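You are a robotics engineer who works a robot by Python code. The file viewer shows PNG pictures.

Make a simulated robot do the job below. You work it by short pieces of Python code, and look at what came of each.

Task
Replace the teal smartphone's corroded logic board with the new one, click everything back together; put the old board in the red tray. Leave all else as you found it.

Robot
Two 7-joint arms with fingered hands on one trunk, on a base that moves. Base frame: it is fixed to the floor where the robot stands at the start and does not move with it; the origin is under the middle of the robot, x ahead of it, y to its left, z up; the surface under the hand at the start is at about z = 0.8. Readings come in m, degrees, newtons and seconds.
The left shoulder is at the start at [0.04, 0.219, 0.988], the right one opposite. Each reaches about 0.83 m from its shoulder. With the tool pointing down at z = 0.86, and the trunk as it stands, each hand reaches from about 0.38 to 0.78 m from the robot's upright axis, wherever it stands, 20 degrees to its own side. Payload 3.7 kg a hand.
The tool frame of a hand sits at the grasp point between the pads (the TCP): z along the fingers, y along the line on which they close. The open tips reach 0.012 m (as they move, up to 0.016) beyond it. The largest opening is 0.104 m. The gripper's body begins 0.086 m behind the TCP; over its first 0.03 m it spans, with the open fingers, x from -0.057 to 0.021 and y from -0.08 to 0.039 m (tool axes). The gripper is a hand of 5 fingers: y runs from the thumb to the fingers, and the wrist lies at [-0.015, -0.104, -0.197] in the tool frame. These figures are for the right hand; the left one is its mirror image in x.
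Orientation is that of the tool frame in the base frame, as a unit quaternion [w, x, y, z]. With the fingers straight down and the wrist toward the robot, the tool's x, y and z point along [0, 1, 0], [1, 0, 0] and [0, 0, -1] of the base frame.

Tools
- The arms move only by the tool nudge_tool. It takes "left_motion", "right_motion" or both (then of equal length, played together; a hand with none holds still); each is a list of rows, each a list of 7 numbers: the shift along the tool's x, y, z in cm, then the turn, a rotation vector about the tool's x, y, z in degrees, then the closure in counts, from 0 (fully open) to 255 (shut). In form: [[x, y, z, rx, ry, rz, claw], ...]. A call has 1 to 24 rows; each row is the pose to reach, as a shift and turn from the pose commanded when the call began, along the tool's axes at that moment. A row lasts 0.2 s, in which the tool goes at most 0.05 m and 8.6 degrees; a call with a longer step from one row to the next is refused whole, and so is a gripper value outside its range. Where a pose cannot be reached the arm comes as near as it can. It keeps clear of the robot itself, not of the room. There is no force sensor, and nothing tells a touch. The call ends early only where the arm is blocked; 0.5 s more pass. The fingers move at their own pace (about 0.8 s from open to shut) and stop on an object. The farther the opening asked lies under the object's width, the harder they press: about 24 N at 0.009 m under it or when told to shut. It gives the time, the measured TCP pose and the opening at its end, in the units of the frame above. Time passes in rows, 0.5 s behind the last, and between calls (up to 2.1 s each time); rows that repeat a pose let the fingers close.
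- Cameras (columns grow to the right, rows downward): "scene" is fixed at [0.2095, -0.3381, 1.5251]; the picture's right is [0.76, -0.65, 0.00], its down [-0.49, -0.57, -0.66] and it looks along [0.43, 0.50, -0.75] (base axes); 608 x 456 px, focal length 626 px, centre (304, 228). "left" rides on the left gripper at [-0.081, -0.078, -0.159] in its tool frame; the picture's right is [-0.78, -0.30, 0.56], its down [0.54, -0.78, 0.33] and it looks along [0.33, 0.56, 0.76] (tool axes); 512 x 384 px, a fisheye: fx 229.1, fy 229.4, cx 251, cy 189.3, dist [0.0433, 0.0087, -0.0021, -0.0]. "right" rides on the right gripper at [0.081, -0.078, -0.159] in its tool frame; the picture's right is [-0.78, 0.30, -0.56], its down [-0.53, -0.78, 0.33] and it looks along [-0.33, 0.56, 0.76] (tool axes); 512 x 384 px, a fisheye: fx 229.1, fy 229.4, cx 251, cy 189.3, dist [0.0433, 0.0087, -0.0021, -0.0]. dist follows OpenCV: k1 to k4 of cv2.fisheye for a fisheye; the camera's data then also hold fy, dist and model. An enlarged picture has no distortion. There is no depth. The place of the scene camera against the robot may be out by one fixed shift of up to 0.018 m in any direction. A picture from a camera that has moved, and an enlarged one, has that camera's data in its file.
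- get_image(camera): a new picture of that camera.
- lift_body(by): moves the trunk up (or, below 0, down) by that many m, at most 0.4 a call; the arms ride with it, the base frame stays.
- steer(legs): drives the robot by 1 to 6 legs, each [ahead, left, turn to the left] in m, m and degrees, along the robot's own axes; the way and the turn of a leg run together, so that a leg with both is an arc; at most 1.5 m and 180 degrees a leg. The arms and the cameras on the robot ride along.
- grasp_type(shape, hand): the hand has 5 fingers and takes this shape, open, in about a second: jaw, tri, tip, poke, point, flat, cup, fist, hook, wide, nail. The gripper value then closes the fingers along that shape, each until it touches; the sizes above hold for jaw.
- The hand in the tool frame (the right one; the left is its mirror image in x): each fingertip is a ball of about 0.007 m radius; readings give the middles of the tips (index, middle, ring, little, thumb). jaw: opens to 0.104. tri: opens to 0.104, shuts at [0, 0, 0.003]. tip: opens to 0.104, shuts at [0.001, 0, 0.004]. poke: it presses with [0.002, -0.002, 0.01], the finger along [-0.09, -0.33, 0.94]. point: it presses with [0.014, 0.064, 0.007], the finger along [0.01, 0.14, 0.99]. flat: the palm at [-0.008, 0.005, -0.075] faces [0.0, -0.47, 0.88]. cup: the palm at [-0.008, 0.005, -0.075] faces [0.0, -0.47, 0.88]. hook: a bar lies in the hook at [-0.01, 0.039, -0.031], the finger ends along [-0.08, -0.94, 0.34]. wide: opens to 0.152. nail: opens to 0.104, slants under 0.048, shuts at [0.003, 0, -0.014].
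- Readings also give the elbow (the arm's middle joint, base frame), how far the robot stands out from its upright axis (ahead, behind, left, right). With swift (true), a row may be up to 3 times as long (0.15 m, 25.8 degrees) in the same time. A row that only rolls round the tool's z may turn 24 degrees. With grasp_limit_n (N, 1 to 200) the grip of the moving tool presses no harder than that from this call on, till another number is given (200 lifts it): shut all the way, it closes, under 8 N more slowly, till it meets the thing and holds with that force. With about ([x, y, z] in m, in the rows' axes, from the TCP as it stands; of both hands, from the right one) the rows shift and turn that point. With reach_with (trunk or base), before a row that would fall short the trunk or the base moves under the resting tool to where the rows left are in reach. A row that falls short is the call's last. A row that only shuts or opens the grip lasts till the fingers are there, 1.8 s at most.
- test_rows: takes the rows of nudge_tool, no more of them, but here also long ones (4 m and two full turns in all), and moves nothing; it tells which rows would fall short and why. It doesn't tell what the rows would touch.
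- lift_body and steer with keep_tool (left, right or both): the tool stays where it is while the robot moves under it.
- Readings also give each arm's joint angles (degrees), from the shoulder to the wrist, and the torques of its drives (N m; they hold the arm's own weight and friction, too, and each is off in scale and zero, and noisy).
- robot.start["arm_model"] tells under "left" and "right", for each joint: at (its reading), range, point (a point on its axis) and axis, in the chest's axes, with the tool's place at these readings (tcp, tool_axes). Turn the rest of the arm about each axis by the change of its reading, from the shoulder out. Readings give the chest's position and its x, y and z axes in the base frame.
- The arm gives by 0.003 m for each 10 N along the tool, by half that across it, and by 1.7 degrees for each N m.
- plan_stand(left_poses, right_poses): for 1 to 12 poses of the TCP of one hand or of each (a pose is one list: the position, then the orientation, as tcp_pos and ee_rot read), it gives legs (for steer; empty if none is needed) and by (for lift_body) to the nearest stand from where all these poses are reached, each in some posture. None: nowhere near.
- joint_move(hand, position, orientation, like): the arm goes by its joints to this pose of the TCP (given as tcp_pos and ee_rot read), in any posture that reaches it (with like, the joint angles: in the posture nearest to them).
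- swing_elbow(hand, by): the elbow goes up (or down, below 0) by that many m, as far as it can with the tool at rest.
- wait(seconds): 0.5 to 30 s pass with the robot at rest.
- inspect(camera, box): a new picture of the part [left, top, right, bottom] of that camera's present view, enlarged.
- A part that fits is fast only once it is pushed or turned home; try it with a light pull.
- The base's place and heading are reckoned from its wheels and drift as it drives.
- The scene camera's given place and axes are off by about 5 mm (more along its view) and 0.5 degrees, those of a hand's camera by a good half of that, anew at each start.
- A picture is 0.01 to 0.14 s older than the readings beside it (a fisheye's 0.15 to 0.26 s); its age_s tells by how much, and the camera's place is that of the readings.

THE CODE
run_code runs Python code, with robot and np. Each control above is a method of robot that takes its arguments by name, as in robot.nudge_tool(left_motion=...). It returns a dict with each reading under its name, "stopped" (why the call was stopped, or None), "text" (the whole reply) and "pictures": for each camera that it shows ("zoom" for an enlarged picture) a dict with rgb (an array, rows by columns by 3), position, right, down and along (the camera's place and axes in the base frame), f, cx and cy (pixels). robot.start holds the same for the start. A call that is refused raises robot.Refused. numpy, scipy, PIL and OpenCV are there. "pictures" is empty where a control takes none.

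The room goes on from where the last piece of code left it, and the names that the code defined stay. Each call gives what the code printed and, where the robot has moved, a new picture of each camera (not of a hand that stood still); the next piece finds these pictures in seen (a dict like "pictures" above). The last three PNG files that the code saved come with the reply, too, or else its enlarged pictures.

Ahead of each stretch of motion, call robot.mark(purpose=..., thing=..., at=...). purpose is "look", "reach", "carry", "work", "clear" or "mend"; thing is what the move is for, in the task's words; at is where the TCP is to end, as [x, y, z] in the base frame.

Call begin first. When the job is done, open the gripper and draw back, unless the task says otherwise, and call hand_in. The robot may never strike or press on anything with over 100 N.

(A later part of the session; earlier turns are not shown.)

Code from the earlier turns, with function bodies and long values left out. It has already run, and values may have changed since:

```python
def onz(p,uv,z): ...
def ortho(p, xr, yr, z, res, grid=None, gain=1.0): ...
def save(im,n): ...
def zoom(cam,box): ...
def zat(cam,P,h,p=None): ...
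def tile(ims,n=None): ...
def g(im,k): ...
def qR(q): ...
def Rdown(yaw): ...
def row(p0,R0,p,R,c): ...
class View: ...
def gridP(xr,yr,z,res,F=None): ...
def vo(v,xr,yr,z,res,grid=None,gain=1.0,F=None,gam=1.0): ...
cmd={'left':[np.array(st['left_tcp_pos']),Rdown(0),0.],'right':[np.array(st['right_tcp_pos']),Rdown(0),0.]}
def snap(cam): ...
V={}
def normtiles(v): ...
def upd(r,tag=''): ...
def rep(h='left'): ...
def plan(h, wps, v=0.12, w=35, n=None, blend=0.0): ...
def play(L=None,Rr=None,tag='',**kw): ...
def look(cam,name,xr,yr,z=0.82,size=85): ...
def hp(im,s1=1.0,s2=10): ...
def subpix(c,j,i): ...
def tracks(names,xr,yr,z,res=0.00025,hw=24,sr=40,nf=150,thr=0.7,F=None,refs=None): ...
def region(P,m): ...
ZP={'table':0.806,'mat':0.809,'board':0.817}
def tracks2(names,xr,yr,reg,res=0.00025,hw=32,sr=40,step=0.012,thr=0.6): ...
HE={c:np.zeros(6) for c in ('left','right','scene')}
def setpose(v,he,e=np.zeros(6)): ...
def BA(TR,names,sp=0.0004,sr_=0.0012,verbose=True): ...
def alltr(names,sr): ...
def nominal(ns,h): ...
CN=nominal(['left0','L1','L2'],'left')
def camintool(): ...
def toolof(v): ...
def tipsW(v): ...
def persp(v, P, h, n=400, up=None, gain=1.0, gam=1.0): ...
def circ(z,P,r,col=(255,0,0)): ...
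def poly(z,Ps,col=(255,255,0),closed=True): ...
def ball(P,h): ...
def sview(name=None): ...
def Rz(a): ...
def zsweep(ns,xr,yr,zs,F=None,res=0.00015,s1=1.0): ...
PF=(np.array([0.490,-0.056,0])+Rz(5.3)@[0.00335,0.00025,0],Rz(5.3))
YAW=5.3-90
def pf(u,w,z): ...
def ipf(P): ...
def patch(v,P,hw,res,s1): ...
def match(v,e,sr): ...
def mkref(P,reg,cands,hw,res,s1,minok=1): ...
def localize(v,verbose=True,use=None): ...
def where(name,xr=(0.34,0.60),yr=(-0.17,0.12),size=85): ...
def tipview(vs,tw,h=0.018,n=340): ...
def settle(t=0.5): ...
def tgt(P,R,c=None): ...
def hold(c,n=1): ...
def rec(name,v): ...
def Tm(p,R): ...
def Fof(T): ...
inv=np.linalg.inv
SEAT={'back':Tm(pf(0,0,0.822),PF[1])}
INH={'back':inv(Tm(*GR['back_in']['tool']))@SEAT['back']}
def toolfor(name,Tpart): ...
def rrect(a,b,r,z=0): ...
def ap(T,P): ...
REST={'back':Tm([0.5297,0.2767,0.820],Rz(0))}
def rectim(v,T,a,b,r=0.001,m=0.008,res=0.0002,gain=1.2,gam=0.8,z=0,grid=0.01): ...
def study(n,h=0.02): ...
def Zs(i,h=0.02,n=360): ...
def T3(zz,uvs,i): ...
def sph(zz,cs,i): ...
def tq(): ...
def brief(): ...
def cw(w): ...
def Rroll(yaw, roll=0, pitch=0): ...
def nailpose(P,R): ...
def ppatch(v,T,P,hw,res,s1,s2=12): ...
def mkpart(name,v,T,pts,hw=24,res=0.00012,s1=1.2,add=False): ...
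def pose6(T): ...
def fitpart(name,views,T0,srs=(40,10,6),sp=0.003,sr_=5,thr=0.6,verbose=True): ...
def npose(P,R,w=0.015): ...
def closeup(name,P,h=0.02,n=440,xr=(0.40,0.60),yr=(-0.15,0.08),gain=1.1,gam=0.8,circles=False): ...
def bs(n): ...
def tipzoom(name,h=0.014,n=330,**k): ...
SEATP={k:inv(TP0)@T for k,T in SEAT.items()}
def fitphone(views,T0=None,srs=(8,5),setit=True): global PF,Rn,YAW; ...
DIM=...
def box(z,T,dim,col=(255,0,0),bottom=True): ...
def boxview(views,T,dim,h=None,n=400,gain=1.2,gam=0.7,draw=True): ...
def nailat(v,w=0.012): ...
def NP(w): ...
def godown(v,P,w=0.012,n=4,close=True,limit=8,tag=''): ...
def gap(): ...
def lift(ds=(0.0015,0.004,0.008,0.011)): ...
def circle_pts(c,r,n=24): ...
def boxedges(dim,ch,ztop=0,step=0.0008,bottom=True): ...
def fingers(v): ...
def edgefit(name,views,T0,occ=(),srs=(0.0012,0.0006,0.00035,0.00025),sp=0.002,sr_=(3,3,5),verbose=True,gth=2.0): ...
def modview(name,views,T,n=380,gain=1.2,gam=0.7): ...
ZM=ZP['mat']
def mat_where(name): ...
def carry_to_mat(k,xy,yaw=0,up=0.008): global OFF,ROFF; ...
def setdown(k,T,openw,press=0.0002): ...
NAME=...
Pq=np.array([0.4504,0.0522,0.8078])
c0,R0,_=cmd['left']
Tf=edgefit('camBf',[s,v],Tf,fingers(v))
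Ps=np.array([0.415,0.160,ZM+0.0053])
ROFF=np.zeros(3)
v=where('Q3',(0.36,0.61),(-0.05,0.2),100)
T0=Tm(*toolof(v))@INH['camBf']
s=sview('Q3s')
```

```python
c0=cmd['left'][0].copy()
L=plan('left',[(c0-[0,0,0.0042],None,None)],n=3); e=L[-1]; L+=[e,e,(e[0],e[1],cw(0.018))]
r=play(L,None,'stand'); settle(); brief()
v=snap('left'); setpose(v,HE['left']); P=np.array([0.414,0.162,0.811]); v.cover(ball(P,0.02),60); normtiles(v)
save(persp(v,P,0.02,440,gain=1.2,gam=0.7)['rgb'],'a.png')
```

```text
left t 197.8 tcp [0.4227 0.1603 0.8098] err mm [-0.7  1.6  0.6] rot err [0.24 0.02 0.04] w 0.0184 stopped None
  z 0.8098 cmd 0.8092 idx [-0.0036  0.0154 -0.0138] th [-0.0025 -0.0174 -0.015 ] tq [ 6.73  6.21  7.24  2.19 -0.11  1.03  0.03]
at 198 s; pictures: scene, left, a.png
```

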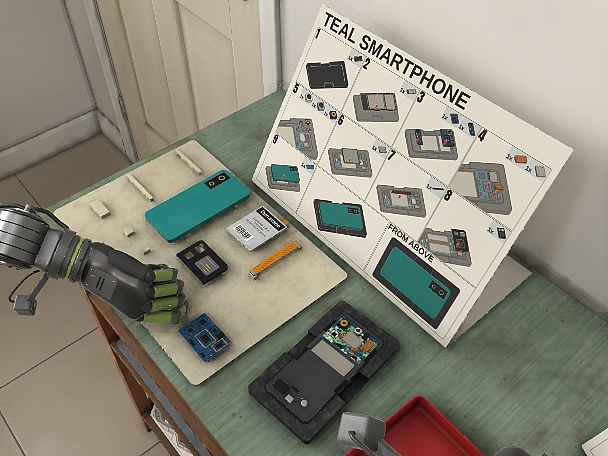

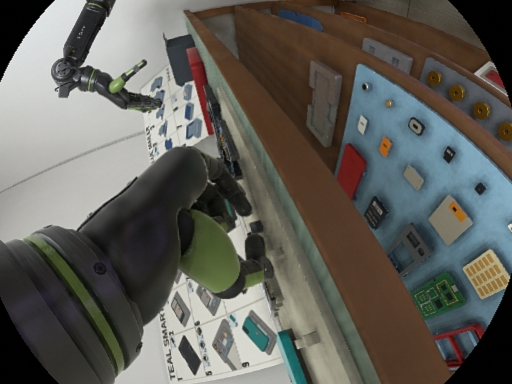

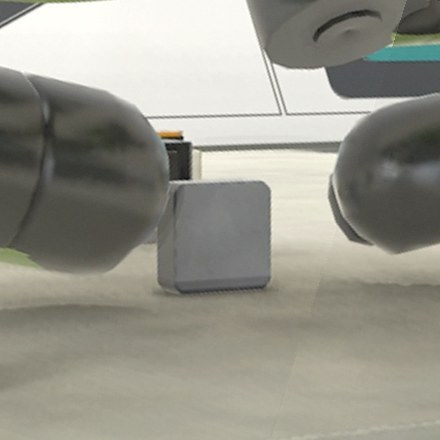

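```python
c0=cmd['left'][0].copy(); Ru=Rroll(-95,0,0); OFF=np.array([-0.0005,0.001,0.0015])
Pn0=np.array([0.415,0.160,0.811]); wps=[(c0+[0,0,0.014],None,None)]
for f in (0.33,0.66,1.0):
    R=Rroll(-95,0,58*(1-f)); wps.append(tgt(npose(Pn0+[0.014*f,0,0.014],R),R,cw(0.018*(1-f)+0.001*f)))
r=play(plan('left',wps,v=0.06,w=40),None,'upright'); settle(); brief()
v=where('Q4',(0.35,0.56),(0.0,0.26),100); s=sview('Q4s'); P=np.array([0.414,0.162,0.811]); s.cover(ball(P,0.02),60); normtiles(s); v.cover(ball(P,0.015),60); normtiles(v)
Rst=Rz(-5)@np.array([[0,0,-1],[0,1,0],[1,0,0.]])   # part z toward -x
Ts=edgefit('camBf',[s,v],Tm([0.4125,0.162,ZM+0.00485],Rst),fingers(v),srs=(0.002,0.001,0.0005,0.0003),sr_=(8,1,1))
save(modview('camBf',[s,v],Ts,400),'a.png'); print(nailat(v),np.round(tipsW(v)[[0,4]],4))
```

```text
left t 200.9 tcp [0.432  0.1606 0.8172] err mm [-1.   1.9  0.9] rot err [-0.   -0.11 -0.04] w 0.0 stopped None
  z 0.8171 cmd 0.8163 idx [-0.0036  0.0042 -0.014 ] th [-0.0021 -0.0062 -0.0145] tq [12.63  1.69  8.25  1.86  0.56  0.64 -0.08]
loc left {'mat': (20, [-0.01, -0.08]), 'holder': (29, [0.13, -0.51]), 'board': (45, [-0.0, 0.07]), 'table': (32, [0.03, 0.07])} med 0.25
Q4 tool [0.4325 0.1588 0.8182] phone frame mm [-37.52 225.38 818.18] true-cmd mm [-0.56  0.13  1.88] deg [ 0.12 -0.16 -0.09] true-read [ 0.77 -1.88  1.08]
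camBf edges [(17, 29), (45, 50)] delta [-2.08 -0.78  0.33] [ 1.59 -0.47 -0.03] 
   uwz [-57.52 229.94 808.69]  base [0.4121 0.1612 0.8087]  rot(deg; base) [ -2.67 -90.44  -2.69]
[0.4288 0.1591 0.8254] [[0.4285 0.1549 0.8322]
 [0.4309 0.1652 0.8327]]
at 201 s; pictures: scene, left, a.png
```

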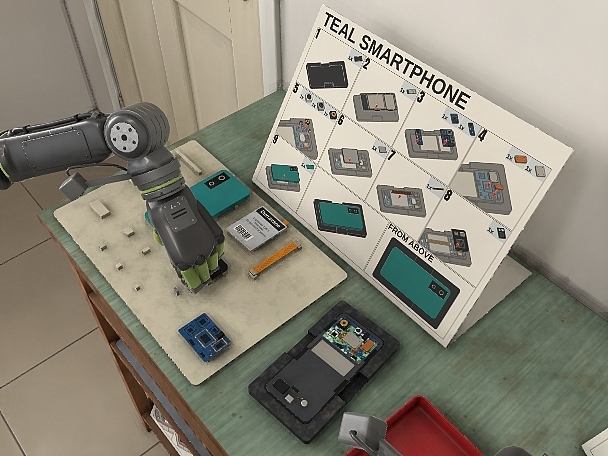

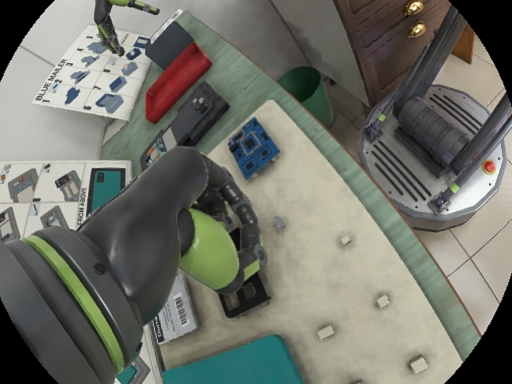

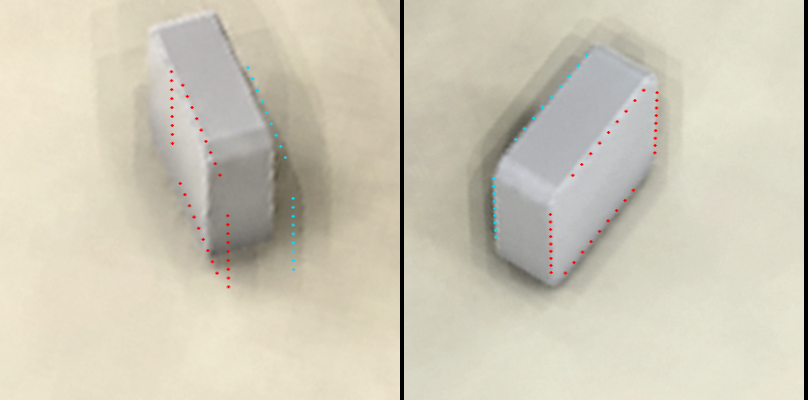

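```python
n0=nailat(v); c0=cmd['left'][0].copy()
L=plan('left',[(c0+np.array([0.4245,0.1614,0.8078])-n0,None,None)],v=0.04); play(L,None,'behind')
L=plan('left',[(c0+np.array([0.4158,0.1618,0.8082])-n0,None,None)],v=0.01); L+=[(L[-1][0]+[0.003,0,0.006],L[-1][1],L[-1][2]),(L[-1][0]+[0.005,0,0.016],L[-1][1],L[-1][2])]; play(L,None,'tip over'); settle()
v=where('Q5',(0.35,0.56),(0.0,0.26),100); s=sview('Q5s'); P=np.array([0.406,0.162,0.8098]); s.cover(ball(P,0.025),60); normtiles(s); v.cover(ball(P,0.02),60); normtiles(v)
save(tile([vo(q,(0.385,0.43),(0.14,0.185),0.8099,0.0001,0.005,1.1,None,0.8) for q in (s,v)]),'a.png')
```

```text
left t 202.8 tcp [0.4278 0.1615 0.7978] err mm [-0.9  0.5 -0.9] rot err [-0.   -0.11 -0.04] w 0.0 stopped None
left t 204.8 tcp [0.4253 0.1625 0.8183] err mm [0.3 1.1 3.2] rot err [-0.   -0.11 -0.04] w 0.0 stopped None
loc left {'mat': (18, [0.01, -0.14]), 'holder': (25, [0.01, -0.08]), 'board': (43, [0.02, 0.07]), 'table': (17, [-0.04, 0.01])} med 0.199
Q5 tool [0.4257 0.1614 0.8191] phone frame mm [-43.96 228.62 819.15] true-cmd mm [0.68 0.01 4.01] deg [ 0.18  0.1  -0.08] true-read [ 0.63 -1.04  1.05]
at 205 s; pictures: scene, left, a.png
```

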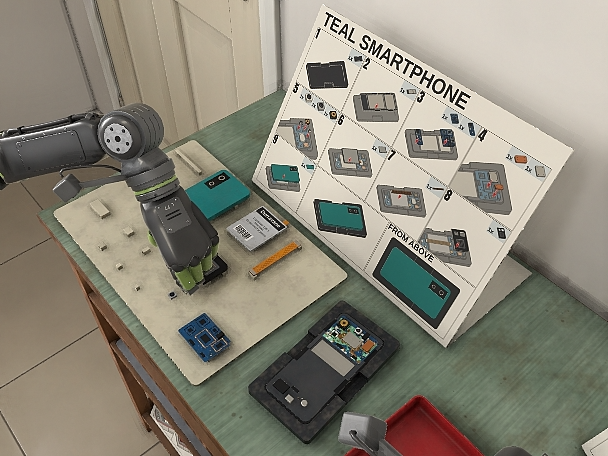

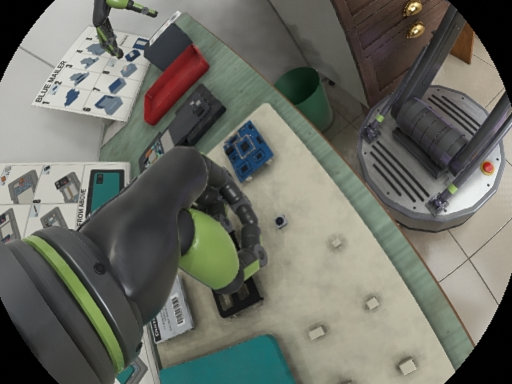

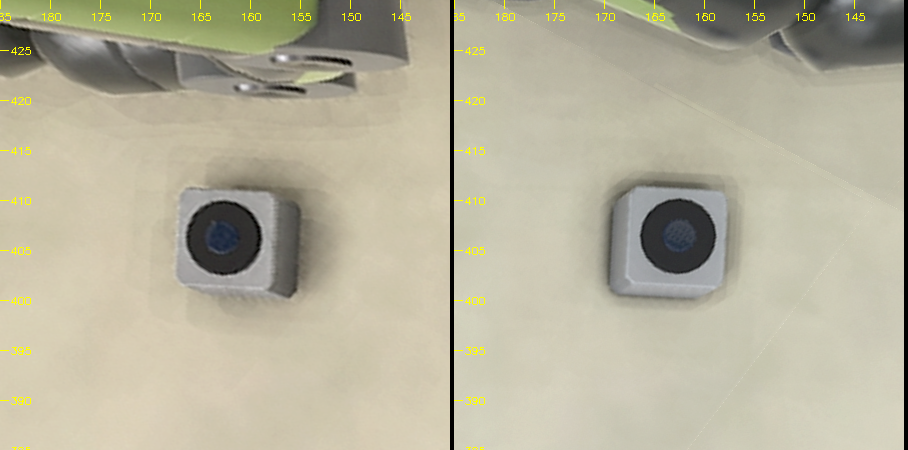

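```python
REST['camB']=edgefit('camB',[s,v],Tm([0.4063,0.1627,0.8098],Rz(-3)),sr_=(0.5,0.5,5))
def hover_nail(P,R,w,name,off=(-0.0008,0.0008,0.002),up=0.008,clear=0.028,h=0.007,v_=0.14,**k):
    global OFF,ROFF
    OFF=np.array(off); ROFF=np.array([0.1,0.05,-0.15]); c0=cmd['left'][0].copy(); P=np.array(P)
    play(plan('left',[(c0+[0,0,up],None,None),tgt(npose(P+[0,0,clear],R,w),R,cw(w)),tgt(npose(P+[0,0,h],R,w),R)],v=v_,w=40,blend=0.2),None,'to '+name); settle(); brief()
    v=where(name,k.get('xr',(0.40,0.60)),k.get('yr',(-0.15,0.08))); print('nail err mm',np.round((nailat(v,w)-P)*1000,2)); return v
Pn=pf(0.060,0.0215,0.8174); Rg=Rroll(YAW,-2.0)
robot.mark(purpose='reach',thing='black main camera on the old board',at=list(npose(Pn,Rg)))
v=hover_nail(Pn,Rg,0.0126,'CA1',up=0.006)
r=godown(v,Pn); brief(); print('gap',gap())
v,s=closeup('CA2',SEAT['camA'][:3,3],0.016,420,gain=1.5,gam=0.6); print('nail',np.round(ipf(nailat(v))*1000,2)); rec('camA_in',v)
```

```text
camB edges [(54, 69), (60, 78)] delta [ 0.08 -0.05 -0.01] [-0.17 -0.05 -0.44] 
   uwz [-63.07 231.93 809.79]  base [0.4064 0.1626 0.8098]  rot(deg; base) [-0.17 -0.04 -3.44]
left t 208.0 tcp [ 0.5537 -0.034   0.8144] err mm [-1.7  0.3 -0.8] rot err [ 0.28 -0.18 -0.25] w 0.0122 stopped None
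  z 0.8155 cmd 0.8152 idx [-0.0028  0.0138 -0.0134] th [-0.0019 -0.0138 -0.0149] tq [17.19  0.21  7.7   3.02  0.51  0.74 -0.03]
loc left {'mat': (63, [-0.02, 0.02]), 'holder': (33, [-0.02, -0.16]), 'board': (20, [-0.07, 0.07]), 'table': (97, [0.01, -0.01])} med 0.134
CA1 tool [ 0.5533 -0.0342  0.8158] phone frame mm [ 62.29  20.67 815.83] true-cmd mm [-2.09  0.08  0.62] deg [ 0.29 -0.19 -0.43] true-read [-0.25 -1.    0.33]
nail err mm [-1.32 -0.72  5.61]
left t 211.1 tcp [ 0.5553 -0.0342  0.8103] err mm [-1.5 -0.6  0.7] rot err [ 0.28 -0.18 -0.25] w 0.0084 stopped None
  z 0.8103 cmd 0.8096 idx [-0.0036  0.0108 -0.0135] th [-0.0036 -0.0128 -0.0147] tq [17.67  0.35  7.48  2.55  0.46  0.49 -0.07]
gap 0.023600000000000003
loc left {'mat': (62, [0.01, -0.0]), 'holder': (33, [-0.02, -0.2]), 'board': (15, [-0.11, 0.07]), 'table': (98, [0.01, 0.03])} med 0.128
CA2 tool [ 0.5549 -0.034   0.8104] phone frame mm [ 63.87  20.69 810.44] true-cmd mm [-1.87 -0.46  0.84] deg [ 0.28 -0.17 -0.45] true-read [-0.38  0.18  0.14]
tips uwz [[60.2, 10.3, 824.3], [60.3, 34.0, 824.7]]
nail [ 60.17  20.94 817.62]
at 211 s; pictures: scene, left, a.png
```

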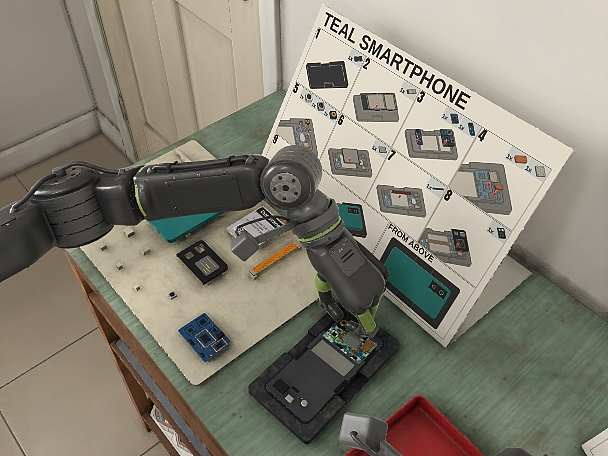

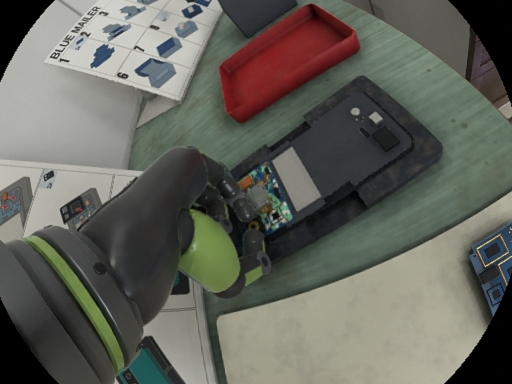

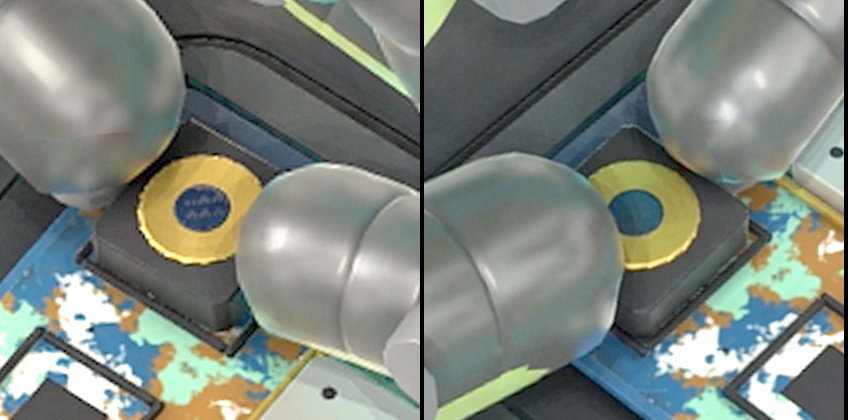

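```python
def pull(k,ming):
    robot.mark(purpose='work',thing=NAME[k]+': pull it off the old board',at=list(cmd['left'][0]+[0,0,0.011]))
    lift((0.0015,0.004,0.008,0.010)); print('gap',gap())
    if gap()<ming: play(hold(cw(DIM[k][1])),None,'ease'); return False
    return True
def carry_to_mat(k,xy,yaw=0,up=0.003,limit=4,off=(-0.001,0.001,0.001)):
    global OFF,ROFF
    REST[k]=Tm([xy[0],xy[1],ZM+DIM[k][2]+0.0002],Rz(yaw)); p,R=toolfor(k,REST[k]); OFF=np.array(off); ROFF=np.array([0.1,0.0,-0.25])
    robot.mark(purpose='carry',thing=NAME[k]+' to the mat',at=list(p)); c0=cmd['left'][0].copy()
    play(plan('left',[(c0+[0,0,up],None,None),tgt(p+[0,0,0.017],R),tgt(p+[0,0,0.004],R)],v=0.13,blend=0.15),None,'carry '+k,grasp_limit_n=limit); settle(); print('gap',gap())
    v=mat_where(k+'_m'); T0=Tm(*toolof(v))@INH[k]; s=sview(k+'_ms'); s.cover(ball(T0[:3,3],0.02),60); normtiles(s); v.cover(ball(T0[:3,3],0.015),60); normtiles(v)
    T=edgefit(k,[s,v],T0,fingers(v)); save(modview(k,[s,v],T,300),'a.png'); return v,s,T
INH['camA']=inv(Tm(*toolof(v)))@SEAT['camA']
if pull('camA',0.019):
    v,s,T=carry_to_mat('camA',(0.450,0.068))
```

```text
left t 212.2 tcp [ 0.5565 -0.033   0.8198] err mm [-0.3  0.6  0.2] rot err [ 0.28 -0.18 -0.25] w 0.0083 stopped None
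gap 0.0242
left t 214.3 tcp [0.4528 0.0675 0.8036] err mm [-1.4  1.3 -0.5] rot err [-0.01  0.01  0.05] w 0.0077 stopped None
gap 0.0242
loc left {'mat': (23, [-0.02, -0.02]), 'holder': (23, [0.11, -0.43]), 'board': (52, [-0.02, 0.07]), 'table': (74, [-0.0, -0.0])} med 0.159
camA_m tool [0.4534 0.0664 0.805 ] phone frame mm [-26.42 131.31 805.04] true-cmd mm [-0.73  0.26  0.98] deg [ 0.01 -0.18 -0.19] true-read [ 0.44 -1.45  1.14]
camA edges [(34, 58), (54, 64)] delta [-0.31  0.47 -0.01] [ 0.66 -2.29 -1.11] 
   uwz [-29.78 132.97 814.48]  base [0.4499 0.0677 0.8145]  rot(deg; base) [ 0.57 -2.46 -1.05]
at 215 s; pictures: scene, left, a.png
```

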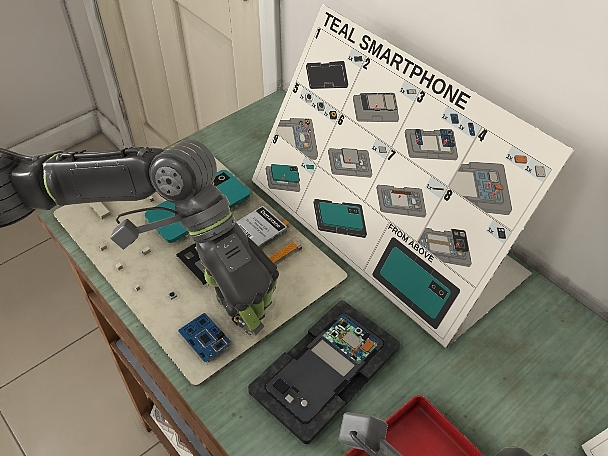

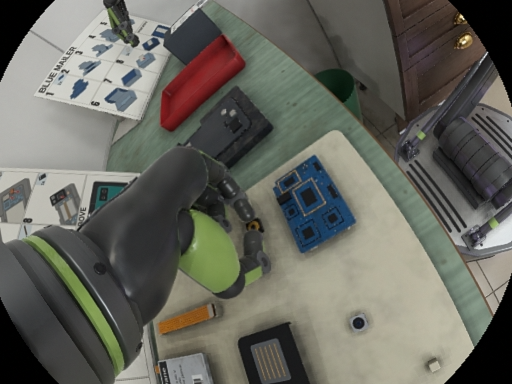

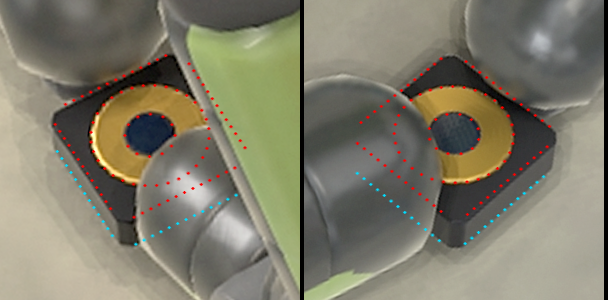

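```python
def setdown(k,T,openw,press=0.0):
    c0=cmd['left'][0].copy(); dz=T[2,3]-(ZM+DIM[k][2]+0.0002)+press
    L=plan('left',[(c0-[0,0,dz],None,None)],n=3); e=L[-1]; L+=[e,(e[0],e[1],cw(openw))]
    play(L,None,'set '+k); REST[k]=Tm([T[0,3],T[1,3],ZM+DIM[k][2]+0.0002],Rz(np.degrees(np.arctan2(T[1,0],T[0,0]))))
setdown('camA',T,0.016)
Pn=pf(0.0571,-0.0228,0.8163); Rg=Rroll(YAW+90,-0.5)
robot.mark(purpose='reach',thing='copper shield on the old board',at=list(npose(Pn,Rg)))
v=hover_nail(Pn,Rg,0.016,'SB1',up=0.012,off=(-0.0012,0.001,0.0015),xr=(0.40,0.61),yr=(-0.17,0.06))
s=sview('SB1s'); s.cover(ball(REST['camA'][:3,3],0.015),60); normtiles(s)
z=persp(v,Pn+[0,0,0.004],0.025,500,gain=1.3,gam=0.7); [circ(z,t,0.007) for t in tipsW(v)[[0,4]]]; save(z['rgb'],'a.png')
```

```text
left t 216.6 tcp [0.4524 0.067  0.7995] err mm [-1.8  0.8 -0.6] rot err [-0.01  0.01  0.05] w 0.0161 stopped None
left t 220.4 tcp [ 0.5531 -0.0743  0.8154] err mm [-0.6  1.2  0.8] rot err [ 0.15  0.15 -0.05] w 0.0169 stopped None
  z 0.8157 cmd 0.8146 idx [-0.0031  0.0155 -0.0139] th [-0.0022 -0.0155 -0.0141] tq [16.57 -0.08  7.7   1.69 -0.6   0.23 -0.02]
loc left {'mat': (23, [0.01, -0.03]), 'holder': (16, [-0.01, 0.04]), 'table': (58, [0.01, -0.03])} med 0.14
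SB1 tool [ 0.552  -0.0735  0.8163] phone frame mm [ 56.77 -18.27 816.32] true-cmd mm [-1.7   1.98  1.72] deg [ 0.17  0.22 -0.28] true-read [-1.13  0.89  0.62]
nail err mm [-0.49  0.97  7.22]
at 221 s; pictures: scene, left, a.png
```

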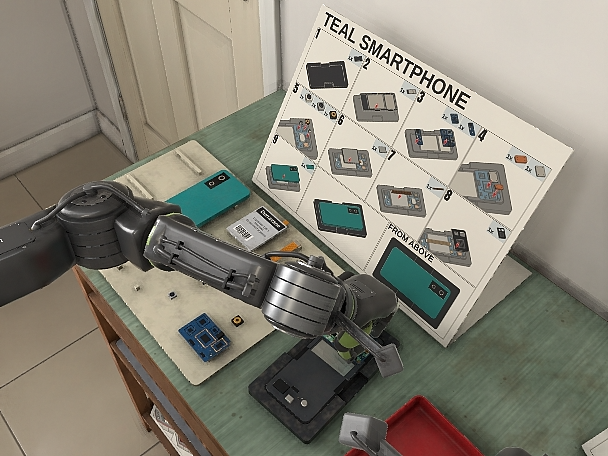

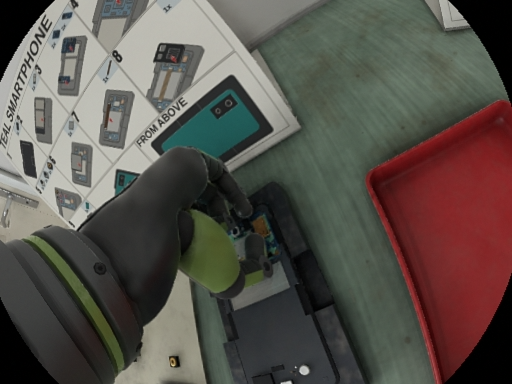

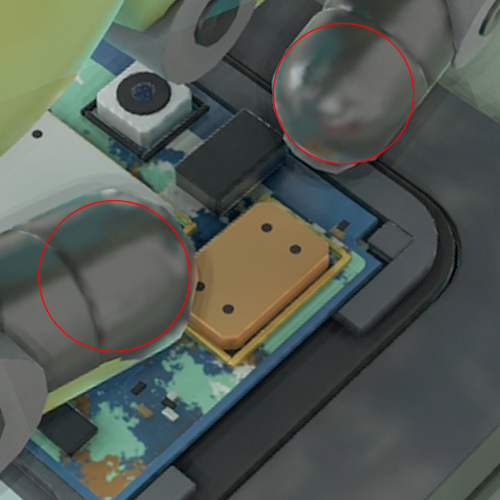

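```python
v.cover(ball(Pn,0.015),60); normtiles(v)
Tl=edgefit('shB',[v],SEAT['shB'],fingers(v),sp=0.0005,sr_=(0.1,0.1,1))
r=godown(v,Pn+[0,0,-0.0001],w=0.016); brief(); print('gap',gap())
v=where('SB2',(0.40,0.61),(-0.17,0.06)); v.cover(ball(Pn,0.015),60); normtiles(v); print('nail',np.round(ipf(nailat(v,0.016))*1000,2),np.round(ipf(tipsW(v)[[0,4]])*1000,1)); rec('shB_in',v)
s=sview('SB2s'); s.cover(ball(Pn,0.02),60); normtiles(s)
save(tile([persp(q,SEAT['shB'][:3,3],0.016,460,gain=1.3,gam=0.7)['rgb'] for q in (s,v)]),'a.png')
```

```text
shB edges [(47, 84)] delta [-0.43 -0.14  0.06] [ 0.01 -0.01  0.03] 
   uwz [ 56.67 -22.94 817.76]  base [ 0.5524 -0.0782  0.8178]  rot(deg; base) [ 0.01 -0.01  6.09]
left t 223.0 tcp [ 0.5539 -0.0748  0.8085] err mm [-0.3  1.7  1.2] rot err [ 0.15  0.15 -0.21] w 0.012 stopped None
  z 0.8085 cmd 0.8073 idx [-0.0028  0.0127 -0.0146] th [-0.003  -0.0143 -0.0149] tq [15.53 -0.01  7.2   2.23 -0.45  0.3  -0.1 ]
gap 0.027
loc left {'mat': (17, [-0.02, -0.05]), 'holder': (16, [-0.1, -0.01]), 'table': (54, [0.02, 0.0])} med 0.163
SB2 tool [ 0.5528 -0.0744  0.8086] phone frame mm [ 57.51 -19.29 808.61] true-cmd mm [-1.34  2.01  1.33] deg [ 0.16  0.2  -0.28] true-read [-1.09  0.35  0.11]
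nail [ 57.46 -22.81 815.81] [[ 70.1 -22.1 823.3]
 [ 43.1 -22.3 823.4]]
at 223 s; pictures: scene, left, a.png
```

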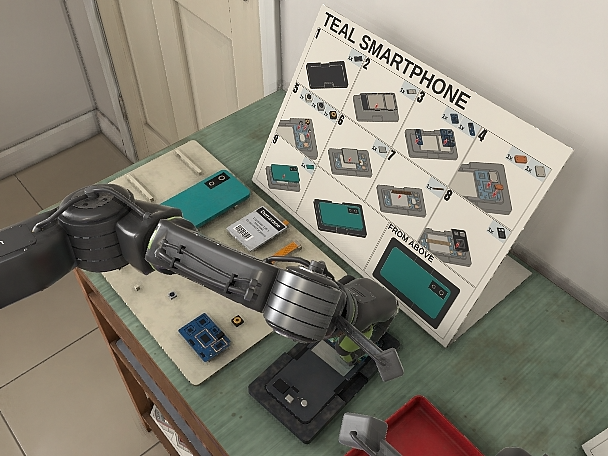

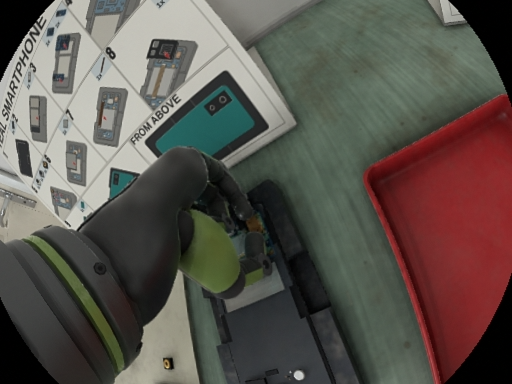

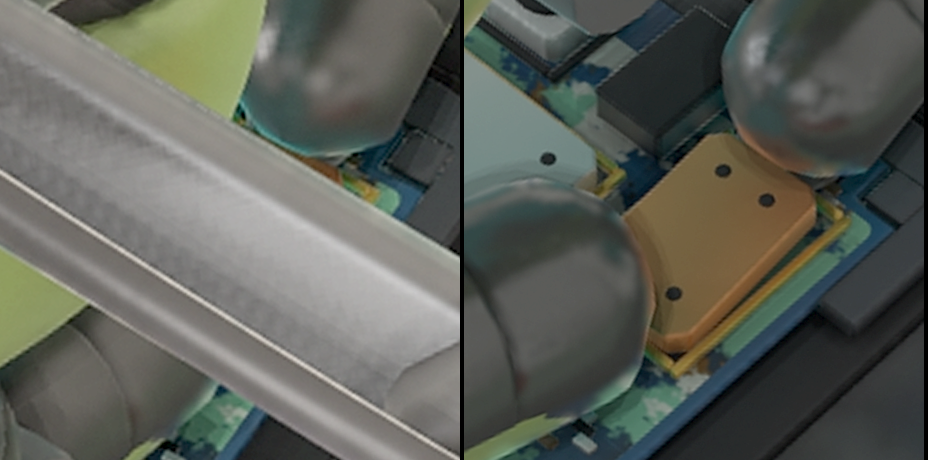

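```python
T=edgefit('shB',[v],SEAT['shB'],fingers(v),sp=0.001,sr_=(3,5,3)); INH['shB']=inv(Tm(*toolof(v)))@SEAT['shB']
ok=pull('shB',0.022); 
v=snap('left'); setpose(v,HE['left']); T0=Tm(*toolof(v))@INH['shB']; v.cover(ball(T0[:3,3],0.02),60); normtiles(v)
T=edgefit('shB',[v],T0,fingers(v),sp=0.001,sr_=(4,5,4))
save(tile([modview('shB',[v],T,440),persp(v,T0[:3,3],0.028,440,gain=1.3,gam=0.7)['rgb']]),'a.png')
```

```text
shB edges [(57, 64)] delta [ 0.16 -0.37 -0.01] [ 0.51 -3.7   3.06] 
   uwz [ 57.26 -23.17 817.69]  base [ 0.553  -0.0783  0.8177]  rot(deg; base) [ 0.7  -3.67  9.12]
left t 224.3 tcp [ 0.5533 -0.0761  0.8174] err mm [-0.9  0.4  0.1] rot err [ 0.15  0.15 -0.21] w 0.0 stopped None
gap 0.0126
left t 225.1 tcp [ 0.5533 -0.0761  0.8173] err mm [-0.9  0.4  0. ] rot err [ 0.15  0.15 -0.21] w 0.0096 stopped None
shB edges [(15, 21)] delta [-0.43  0.37  0.03] [ 3.77  0.68 -3.17] 
   uwz [ 56.26 -23.46 826.45]  base [ 0.552  -0.0787  0.8264]  rot(deg; base) [3.53 0.83 3.03]
at 225 s; pictures: scene, left, a.png
```

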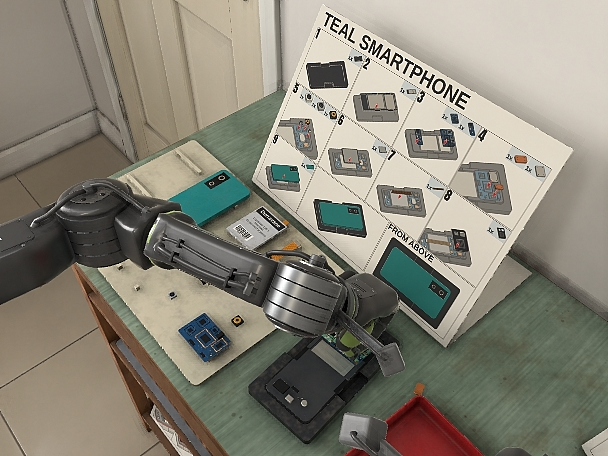

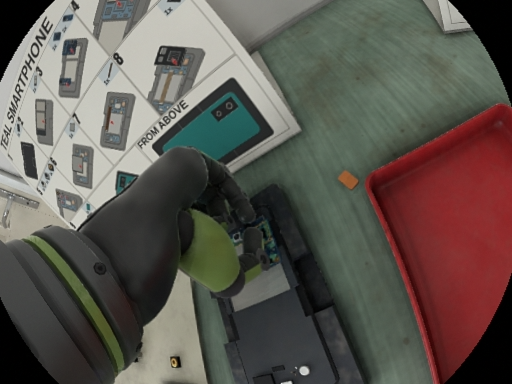

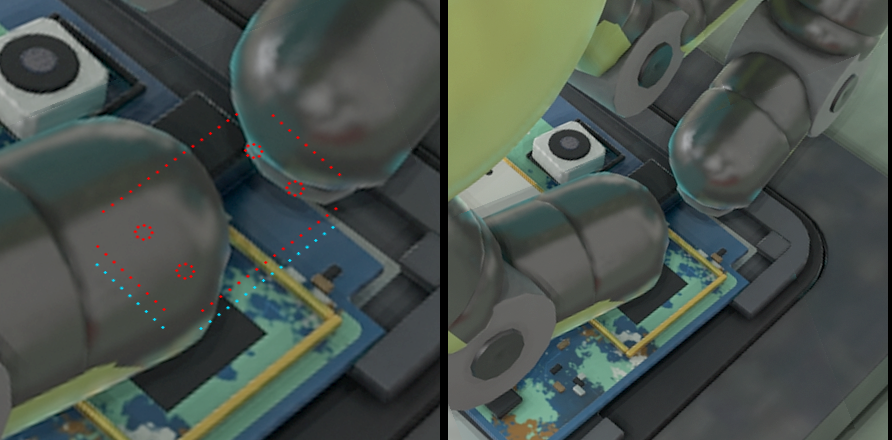

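```python
settle(); v=where('SB3',(0.40,0.61),(-0.19,0.06)); s=sview('SB3s')
P=onz(v.T(v.base),(347,180),0.803); print(P)
for q in (v,s): q.cover(ball(P,0.02),50); normtiles(q)
v.cover(ball(pf(0.05,0,0.817),0.04),60); normtiles(v)
save(tile([vo(q,(P[0]-0.018,P[0]+0.018),(P[1]-0.018,P[1]+0.018),0.8033,0.0001,0.005,1.3,None,0.8) for q in (s,v)]+[vo(v,(0.02,0.08),(-0.042,0.03),0.8165,0.00012,0.005,1.3,PF,0.7)]),'a.png')
```

```text
loc left {'mat': (22, [-0.03, -0.03]), 'holder': (17, [-0.06, -0.03]), 'table': (65, [0.01, -0.0])} med 0.152
SB3 tool [ 0.5529 -0.0746  0.8187] phone frame mm [ 57.53 -19.5  818.68] true-cmd mm [-1.3   1.81  1.39] deg [ 0.17  0.14 -0.28] true-read [-0.45  1.45  1.38]
[ 0.5642 -0.1586  0.803 ]
at 226 s; pictures: scene, a.png
```

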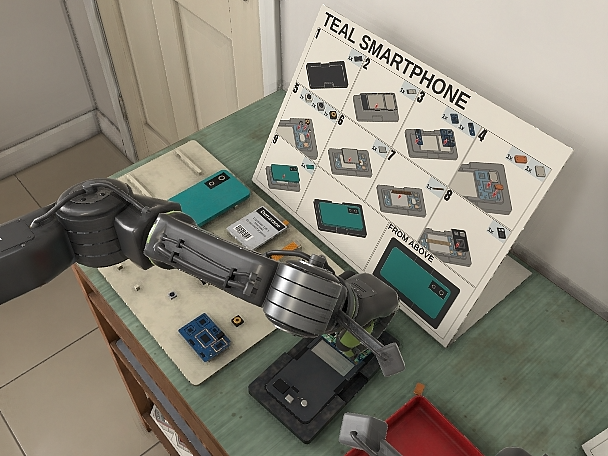

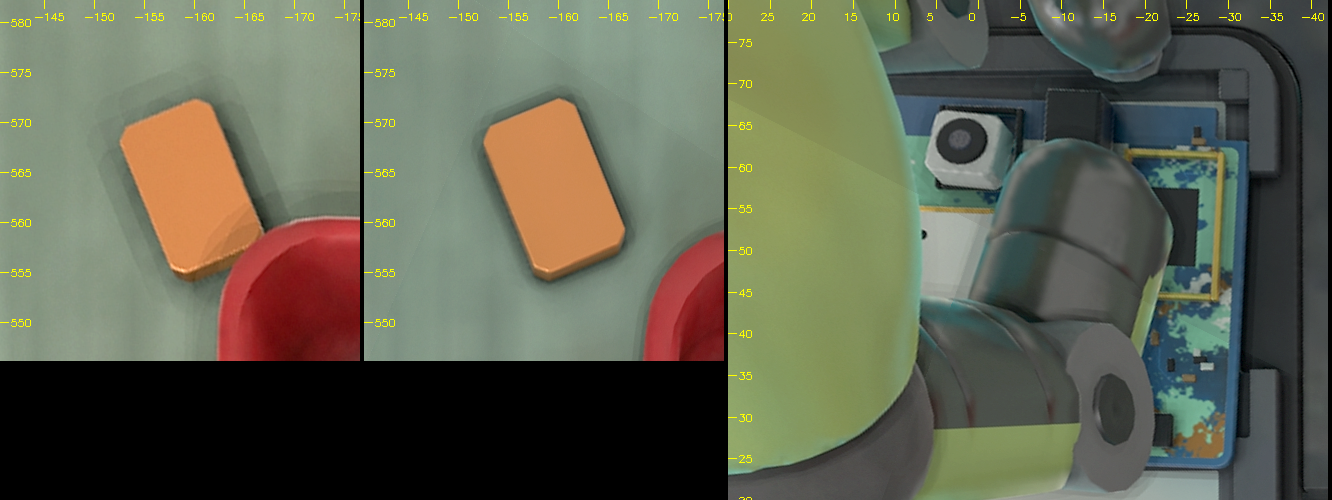

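```python
zb=ZP['board']; print(zb)
print('fence z',zsweep(['L1','L2','S1','right0'],(0.3895,0.3925),(0.061,0.081),np.arange(0.8135,0.816,0.0001),None,0.00006,1.0))
save(vo(V['L4'],(0.374,0.427),(0.037,0.111),zb+0.0005,0.00007,0.005,1.5,None,0.7),'a.png')
save(vo(V['B11s'],(0.024,0.077),(-0.037,0.037),0.8160,0.00007,0.005,1.2,PF,0.7),'b.png')
```

```text
0.8141303493095334
fence z (0.81457, 0.78)
at 226 s; pictures: a.png, b.png
```

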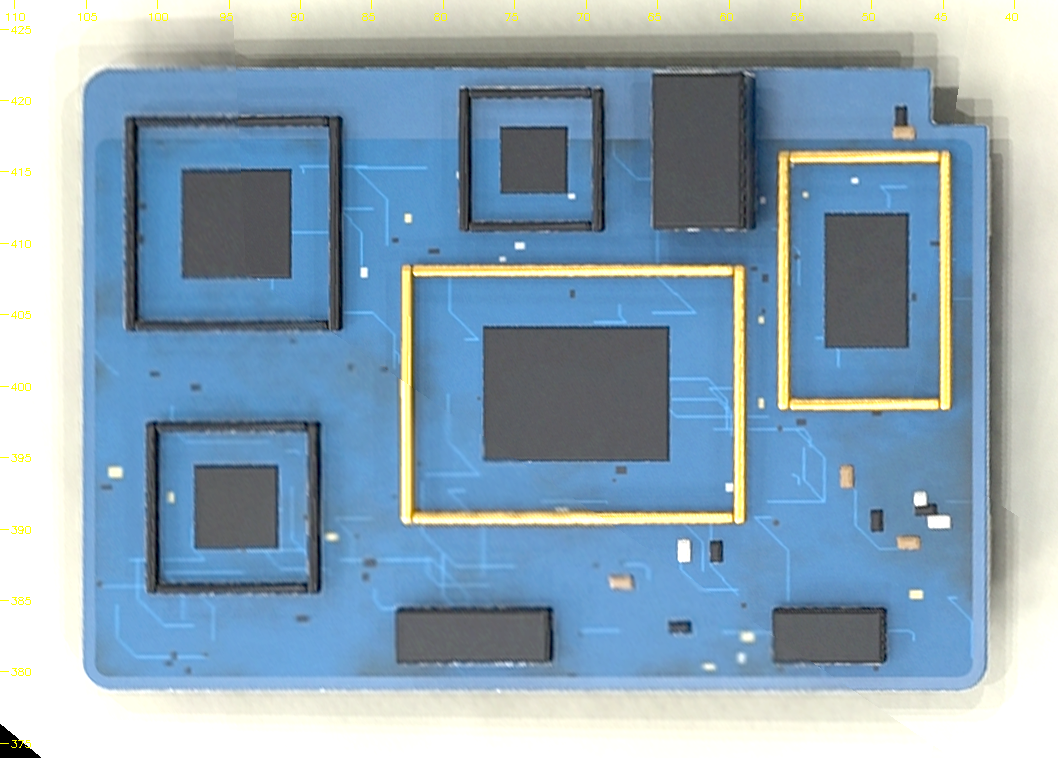

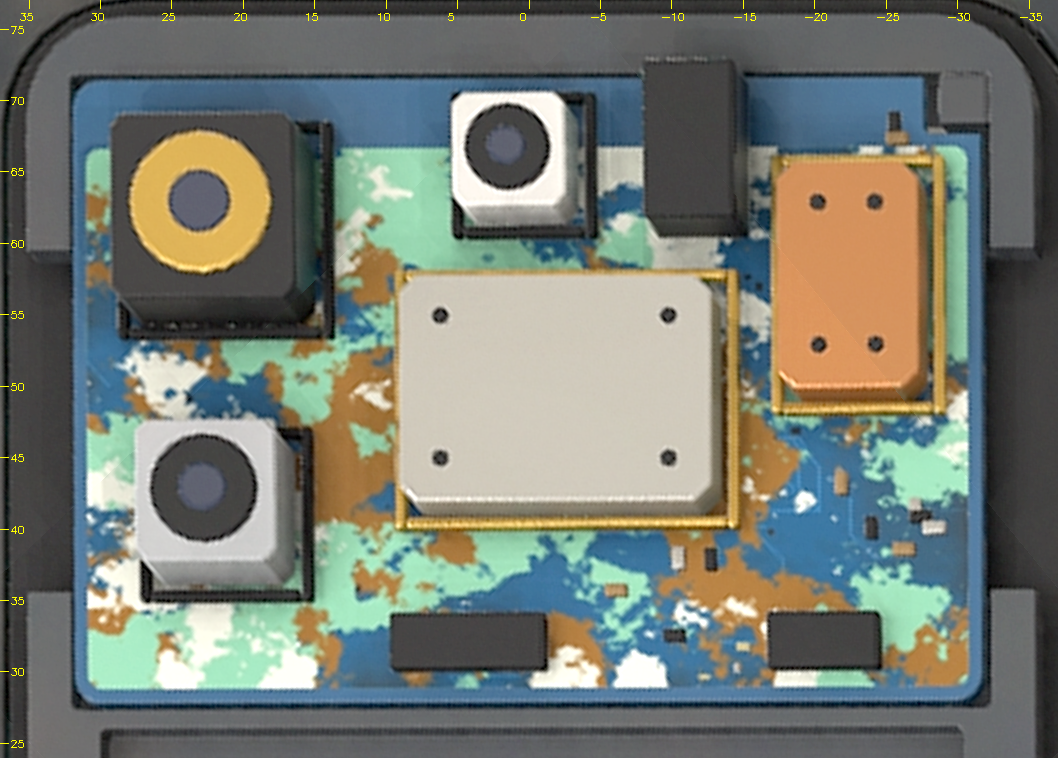

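```python
NB0=Tm([0.40055,0.0737,zb],Rz(0))
SEATB={'camA':(0.01084,0.021),'camB':(-0.00904,0.021),'camC':(0.01525,0.00013),'shA':(-0.00113,-0.00281),'shB':(0.00678,-0.02318)}
SEATP['board']=Tm([0.05018,0.0001,0.8155],np.eye(3)); SEAT['board']=Tm(*PF)@SEATP['board']; DIM['board']=(0.0433,0.0633,0.0012)
mkpart('ob',V['B11s'],SEAT['board'],[(-0.0175,w) for w in(0.026,0.019,0.013,-0.006,-0.012)]+[(-0.013,w) for w in (0.008,0.002,-0.004,-0.010,-0.018,-0.026)]+[(-0.007,-0.02),(-0.007,-0.027),(0.0,0.027),(0.0,0.019),(0.0,0.012),(-0.007,0.012),(0.012,0.009)],hw=20,res=0.00011)
Rg=Rroll(YAW,-0.5); Pn=pf(0.046,-0.003,0.8168); c0=cmd['left'][0].copy(); OFF=np.array([-0.001,0.0005,0.0015]); ROFF=np.array([0.1,0.05,-0.15])
robot.mark(purpose='mend',thing='loose old board and small camera',at=list(npose(Pn+[0,0,0.025],Rg)))
play(plan('left',[(c0+[0,0,0.008],None,None),tgt(npose(Pn+[0,0,0.025],Rg,0.022),Rg,cw(0.024))],v=0.05,w=40,blend=0.2),None,'turn back'); settle()
v=where('O1'); s=sview('O1s'); s.area((0.50,0.59),(-0.11,-0.01),0.817,45); normtiles(s); v.cover(ball(pf(0.05,0,0.817),0.04),60); normtiles(v)
fitphone([v,s],setit=False)
Tob=fitpart('ob',[s,v],SEAT['board']@Tm([-0.0033,0,0.0007],np.eye(3)),srs=(16,8,6),sr_=3)
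save(tile([persp(q,pf(0.05,0,0.817),0.04,620,gain=1.3,gam=0.7)['rgb'] for q in (s,v)]),'a.png')
```

```text
left t 229.0 tcp [ 0.541  -0.0599  0.8341] err mm [-2.9 -0.2  1. ] rot err [ 0.03  0.07 -0.14] w 0.0242 stopped None
loc left {'mat': (57, [-0.05, 0.02]), 'holder': (35, [0.05, -0.15]), 'board': (29, [-0.02, 0.03]), 'table': (92, [0.01, 0.01])} med 0.132
O1 tool [ 0.5414 -0.0593  0.8348] phone frame mm [ 47.72  -3.03 834.77] true-cmd mm [-2.52  0.37  1.67] deg [ 0.07  0.06 -0.08] true-read [0.06 0.29 0.57]
phone moved mm [ 0.03 -0.07] deg 0.02 per view [(25, [0.02, 0.06]), (11, [0.01, -0.14])] med 0.16
ob fit n [(18, 18), (16, 16)] med 0.017 delta mm/deg [ 0.23  0.3  -0.03] [ 0.1   1.58 -2.41] 
   uwz [ 47.11   0.4  816.17]  base [ 0.5404 -0.056   0.8162]  rot(deg; base) [0.02 1.58 3.65]
at 230 s; pictures: scene, left, a.png
```

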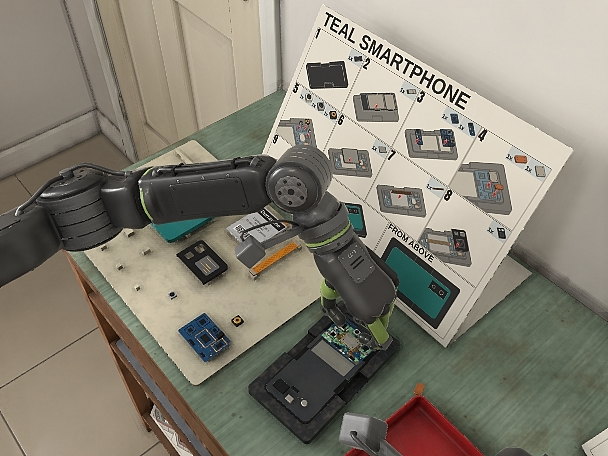

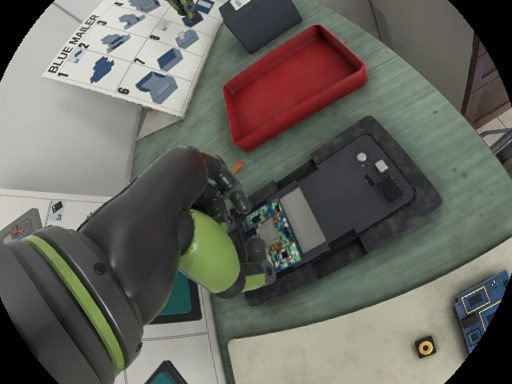

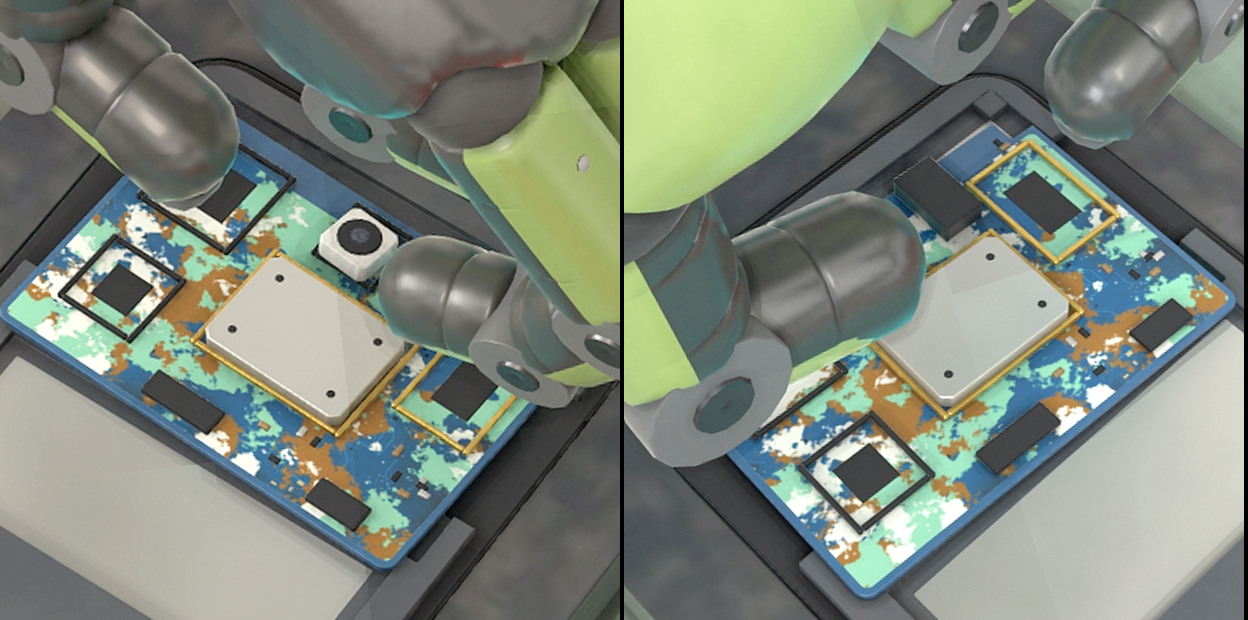

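```python
def seatB(k,Tb_): return Tb_@Tm([*SEATB[k],DIM[k][2]],np.eye(3))
TA=edgefit('shA',[s,v],seatB('shA',Tob),fingers(v),sr_=(1,1,2))
TC=edgefit('camC',[s],seatB('camC',Tob)@Tm([-0.0005,0.0005,0.0005],Rz(-8)),fingers(v),sp=0.0006,sr_=(3,3,8))
Pn=TA[:3,3]-[0,0,0.0011]; Rg=Rroll(3.65-90,-0.5); OFF=v.off.copy(); ROFF=v.roff.copy()
play(plan('left',[tgt(npose(Pn+[0,0,0.005],Rg,0.022),Rg,cw(0.021))],v=0.04),None,'over shA'); settle(); brief()
v=where('SA1'); print('nail err',np.round((nailat(v,0.022)-Pn)*1000,2))
r=godown(v,Pn,w=0.022,close=False,n=3); settle(); v=where('SA2'); print('nail err',np.round((nailat(v,0.022)-Pn)*1000,2),np.round(ipf(tipsW(v)[[0,4]])*1000,1))
s=sview('SA2s'); s.cover(ball(Pn,0.025),60); normtiles(s); v.cover(ball(Pn,0.022),60); normtiles(v)
save(tile([persp(q,TA[:3,3],0.02,480,gain=1.3,gam=0.7)['rgb'] for q in (s,v)]),'a.png')
```

```text
shA edges [(117, 140), (102, 125)] delta [-0.28  0.11 -0.01] [-0.09 -0.15  0.07] 
   uwz [ 45.65  -2.24 818.39]  base [ 0.5392 -0.0587  0.8184]  rot(deg; base) [-0.06  1.42  3.72]
camC edges [(34, 57)] delta [-0.23 -0.14 -0.23] [-2.69  6.84  3.35] 
   uwz [ 61.7    0.31 819.04]  base [ 0.5549 -0.0545  0.819 ]  rot(deg; base) [-2.47  8.52 -0.96]
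left t 230.8 tcp [ 0.5439 -0.0595  0.8138] err mm [-1.1 -0.5  0.4] rot err [-0.23 -0.05 -0.06] w 0.0208 stopped None
  z 0.8139 cmd 0.8134 idx [-0.0032  0.0175 -0.0138] th [-0.0029 -0.0179 -0.0146] tq [17.95 -0.31  7.37  2.57  0.54  0.69 -0.06]
loc left {'mat': (47, [-0.02, 0.02]), 'holder': (31, [0.02, -0.13]), 'board': (10, [-0.13, 0.08]), 'table': (89, [-0.0, 0.01])} med 0.135
SA1 tool [ 0.5436 -0.0582  0.8141] phone frame mm [ 50.1   -2.13 814.12] true-cmd mm [-1.35  0.81  0.7 ] deg [-0.13 -0.11 -0.1 ] true-read [-0.37  1.24  0.22]
nail err [1.15 0.47 4.02]
left t 232.2 tcp [ 0.5426 -0.059   0.8113] err mm [-1.2  0.4  1.9] rot err [-0.23 -0.05  0.06] w 0.0198 stopped None
loc left {'mat': (43, [-0.02, 0.02]), 'holder': (31, [-0.01, -0.09]), 'board': (10, [-0.14, 0.09]), 'table': (87, [0.01, -0.0])} med 0.142
SA2 tool [ 0.5422 -0.0589  0.8117] phone frame mm [ 48.56  -2.71 811.67] true-cmd mm [-1.66  0.53  2.27] deg [-0.12 -0.11 -0.08] true-read [-0.23  0.2   0.37]
nail err [-0.31 -0.27  1.57] [[ 44.6 -19.9 825.7]
 [ 46.4  15.5 826. ]]
at 233 s; pictures: scene, left, a.png
```

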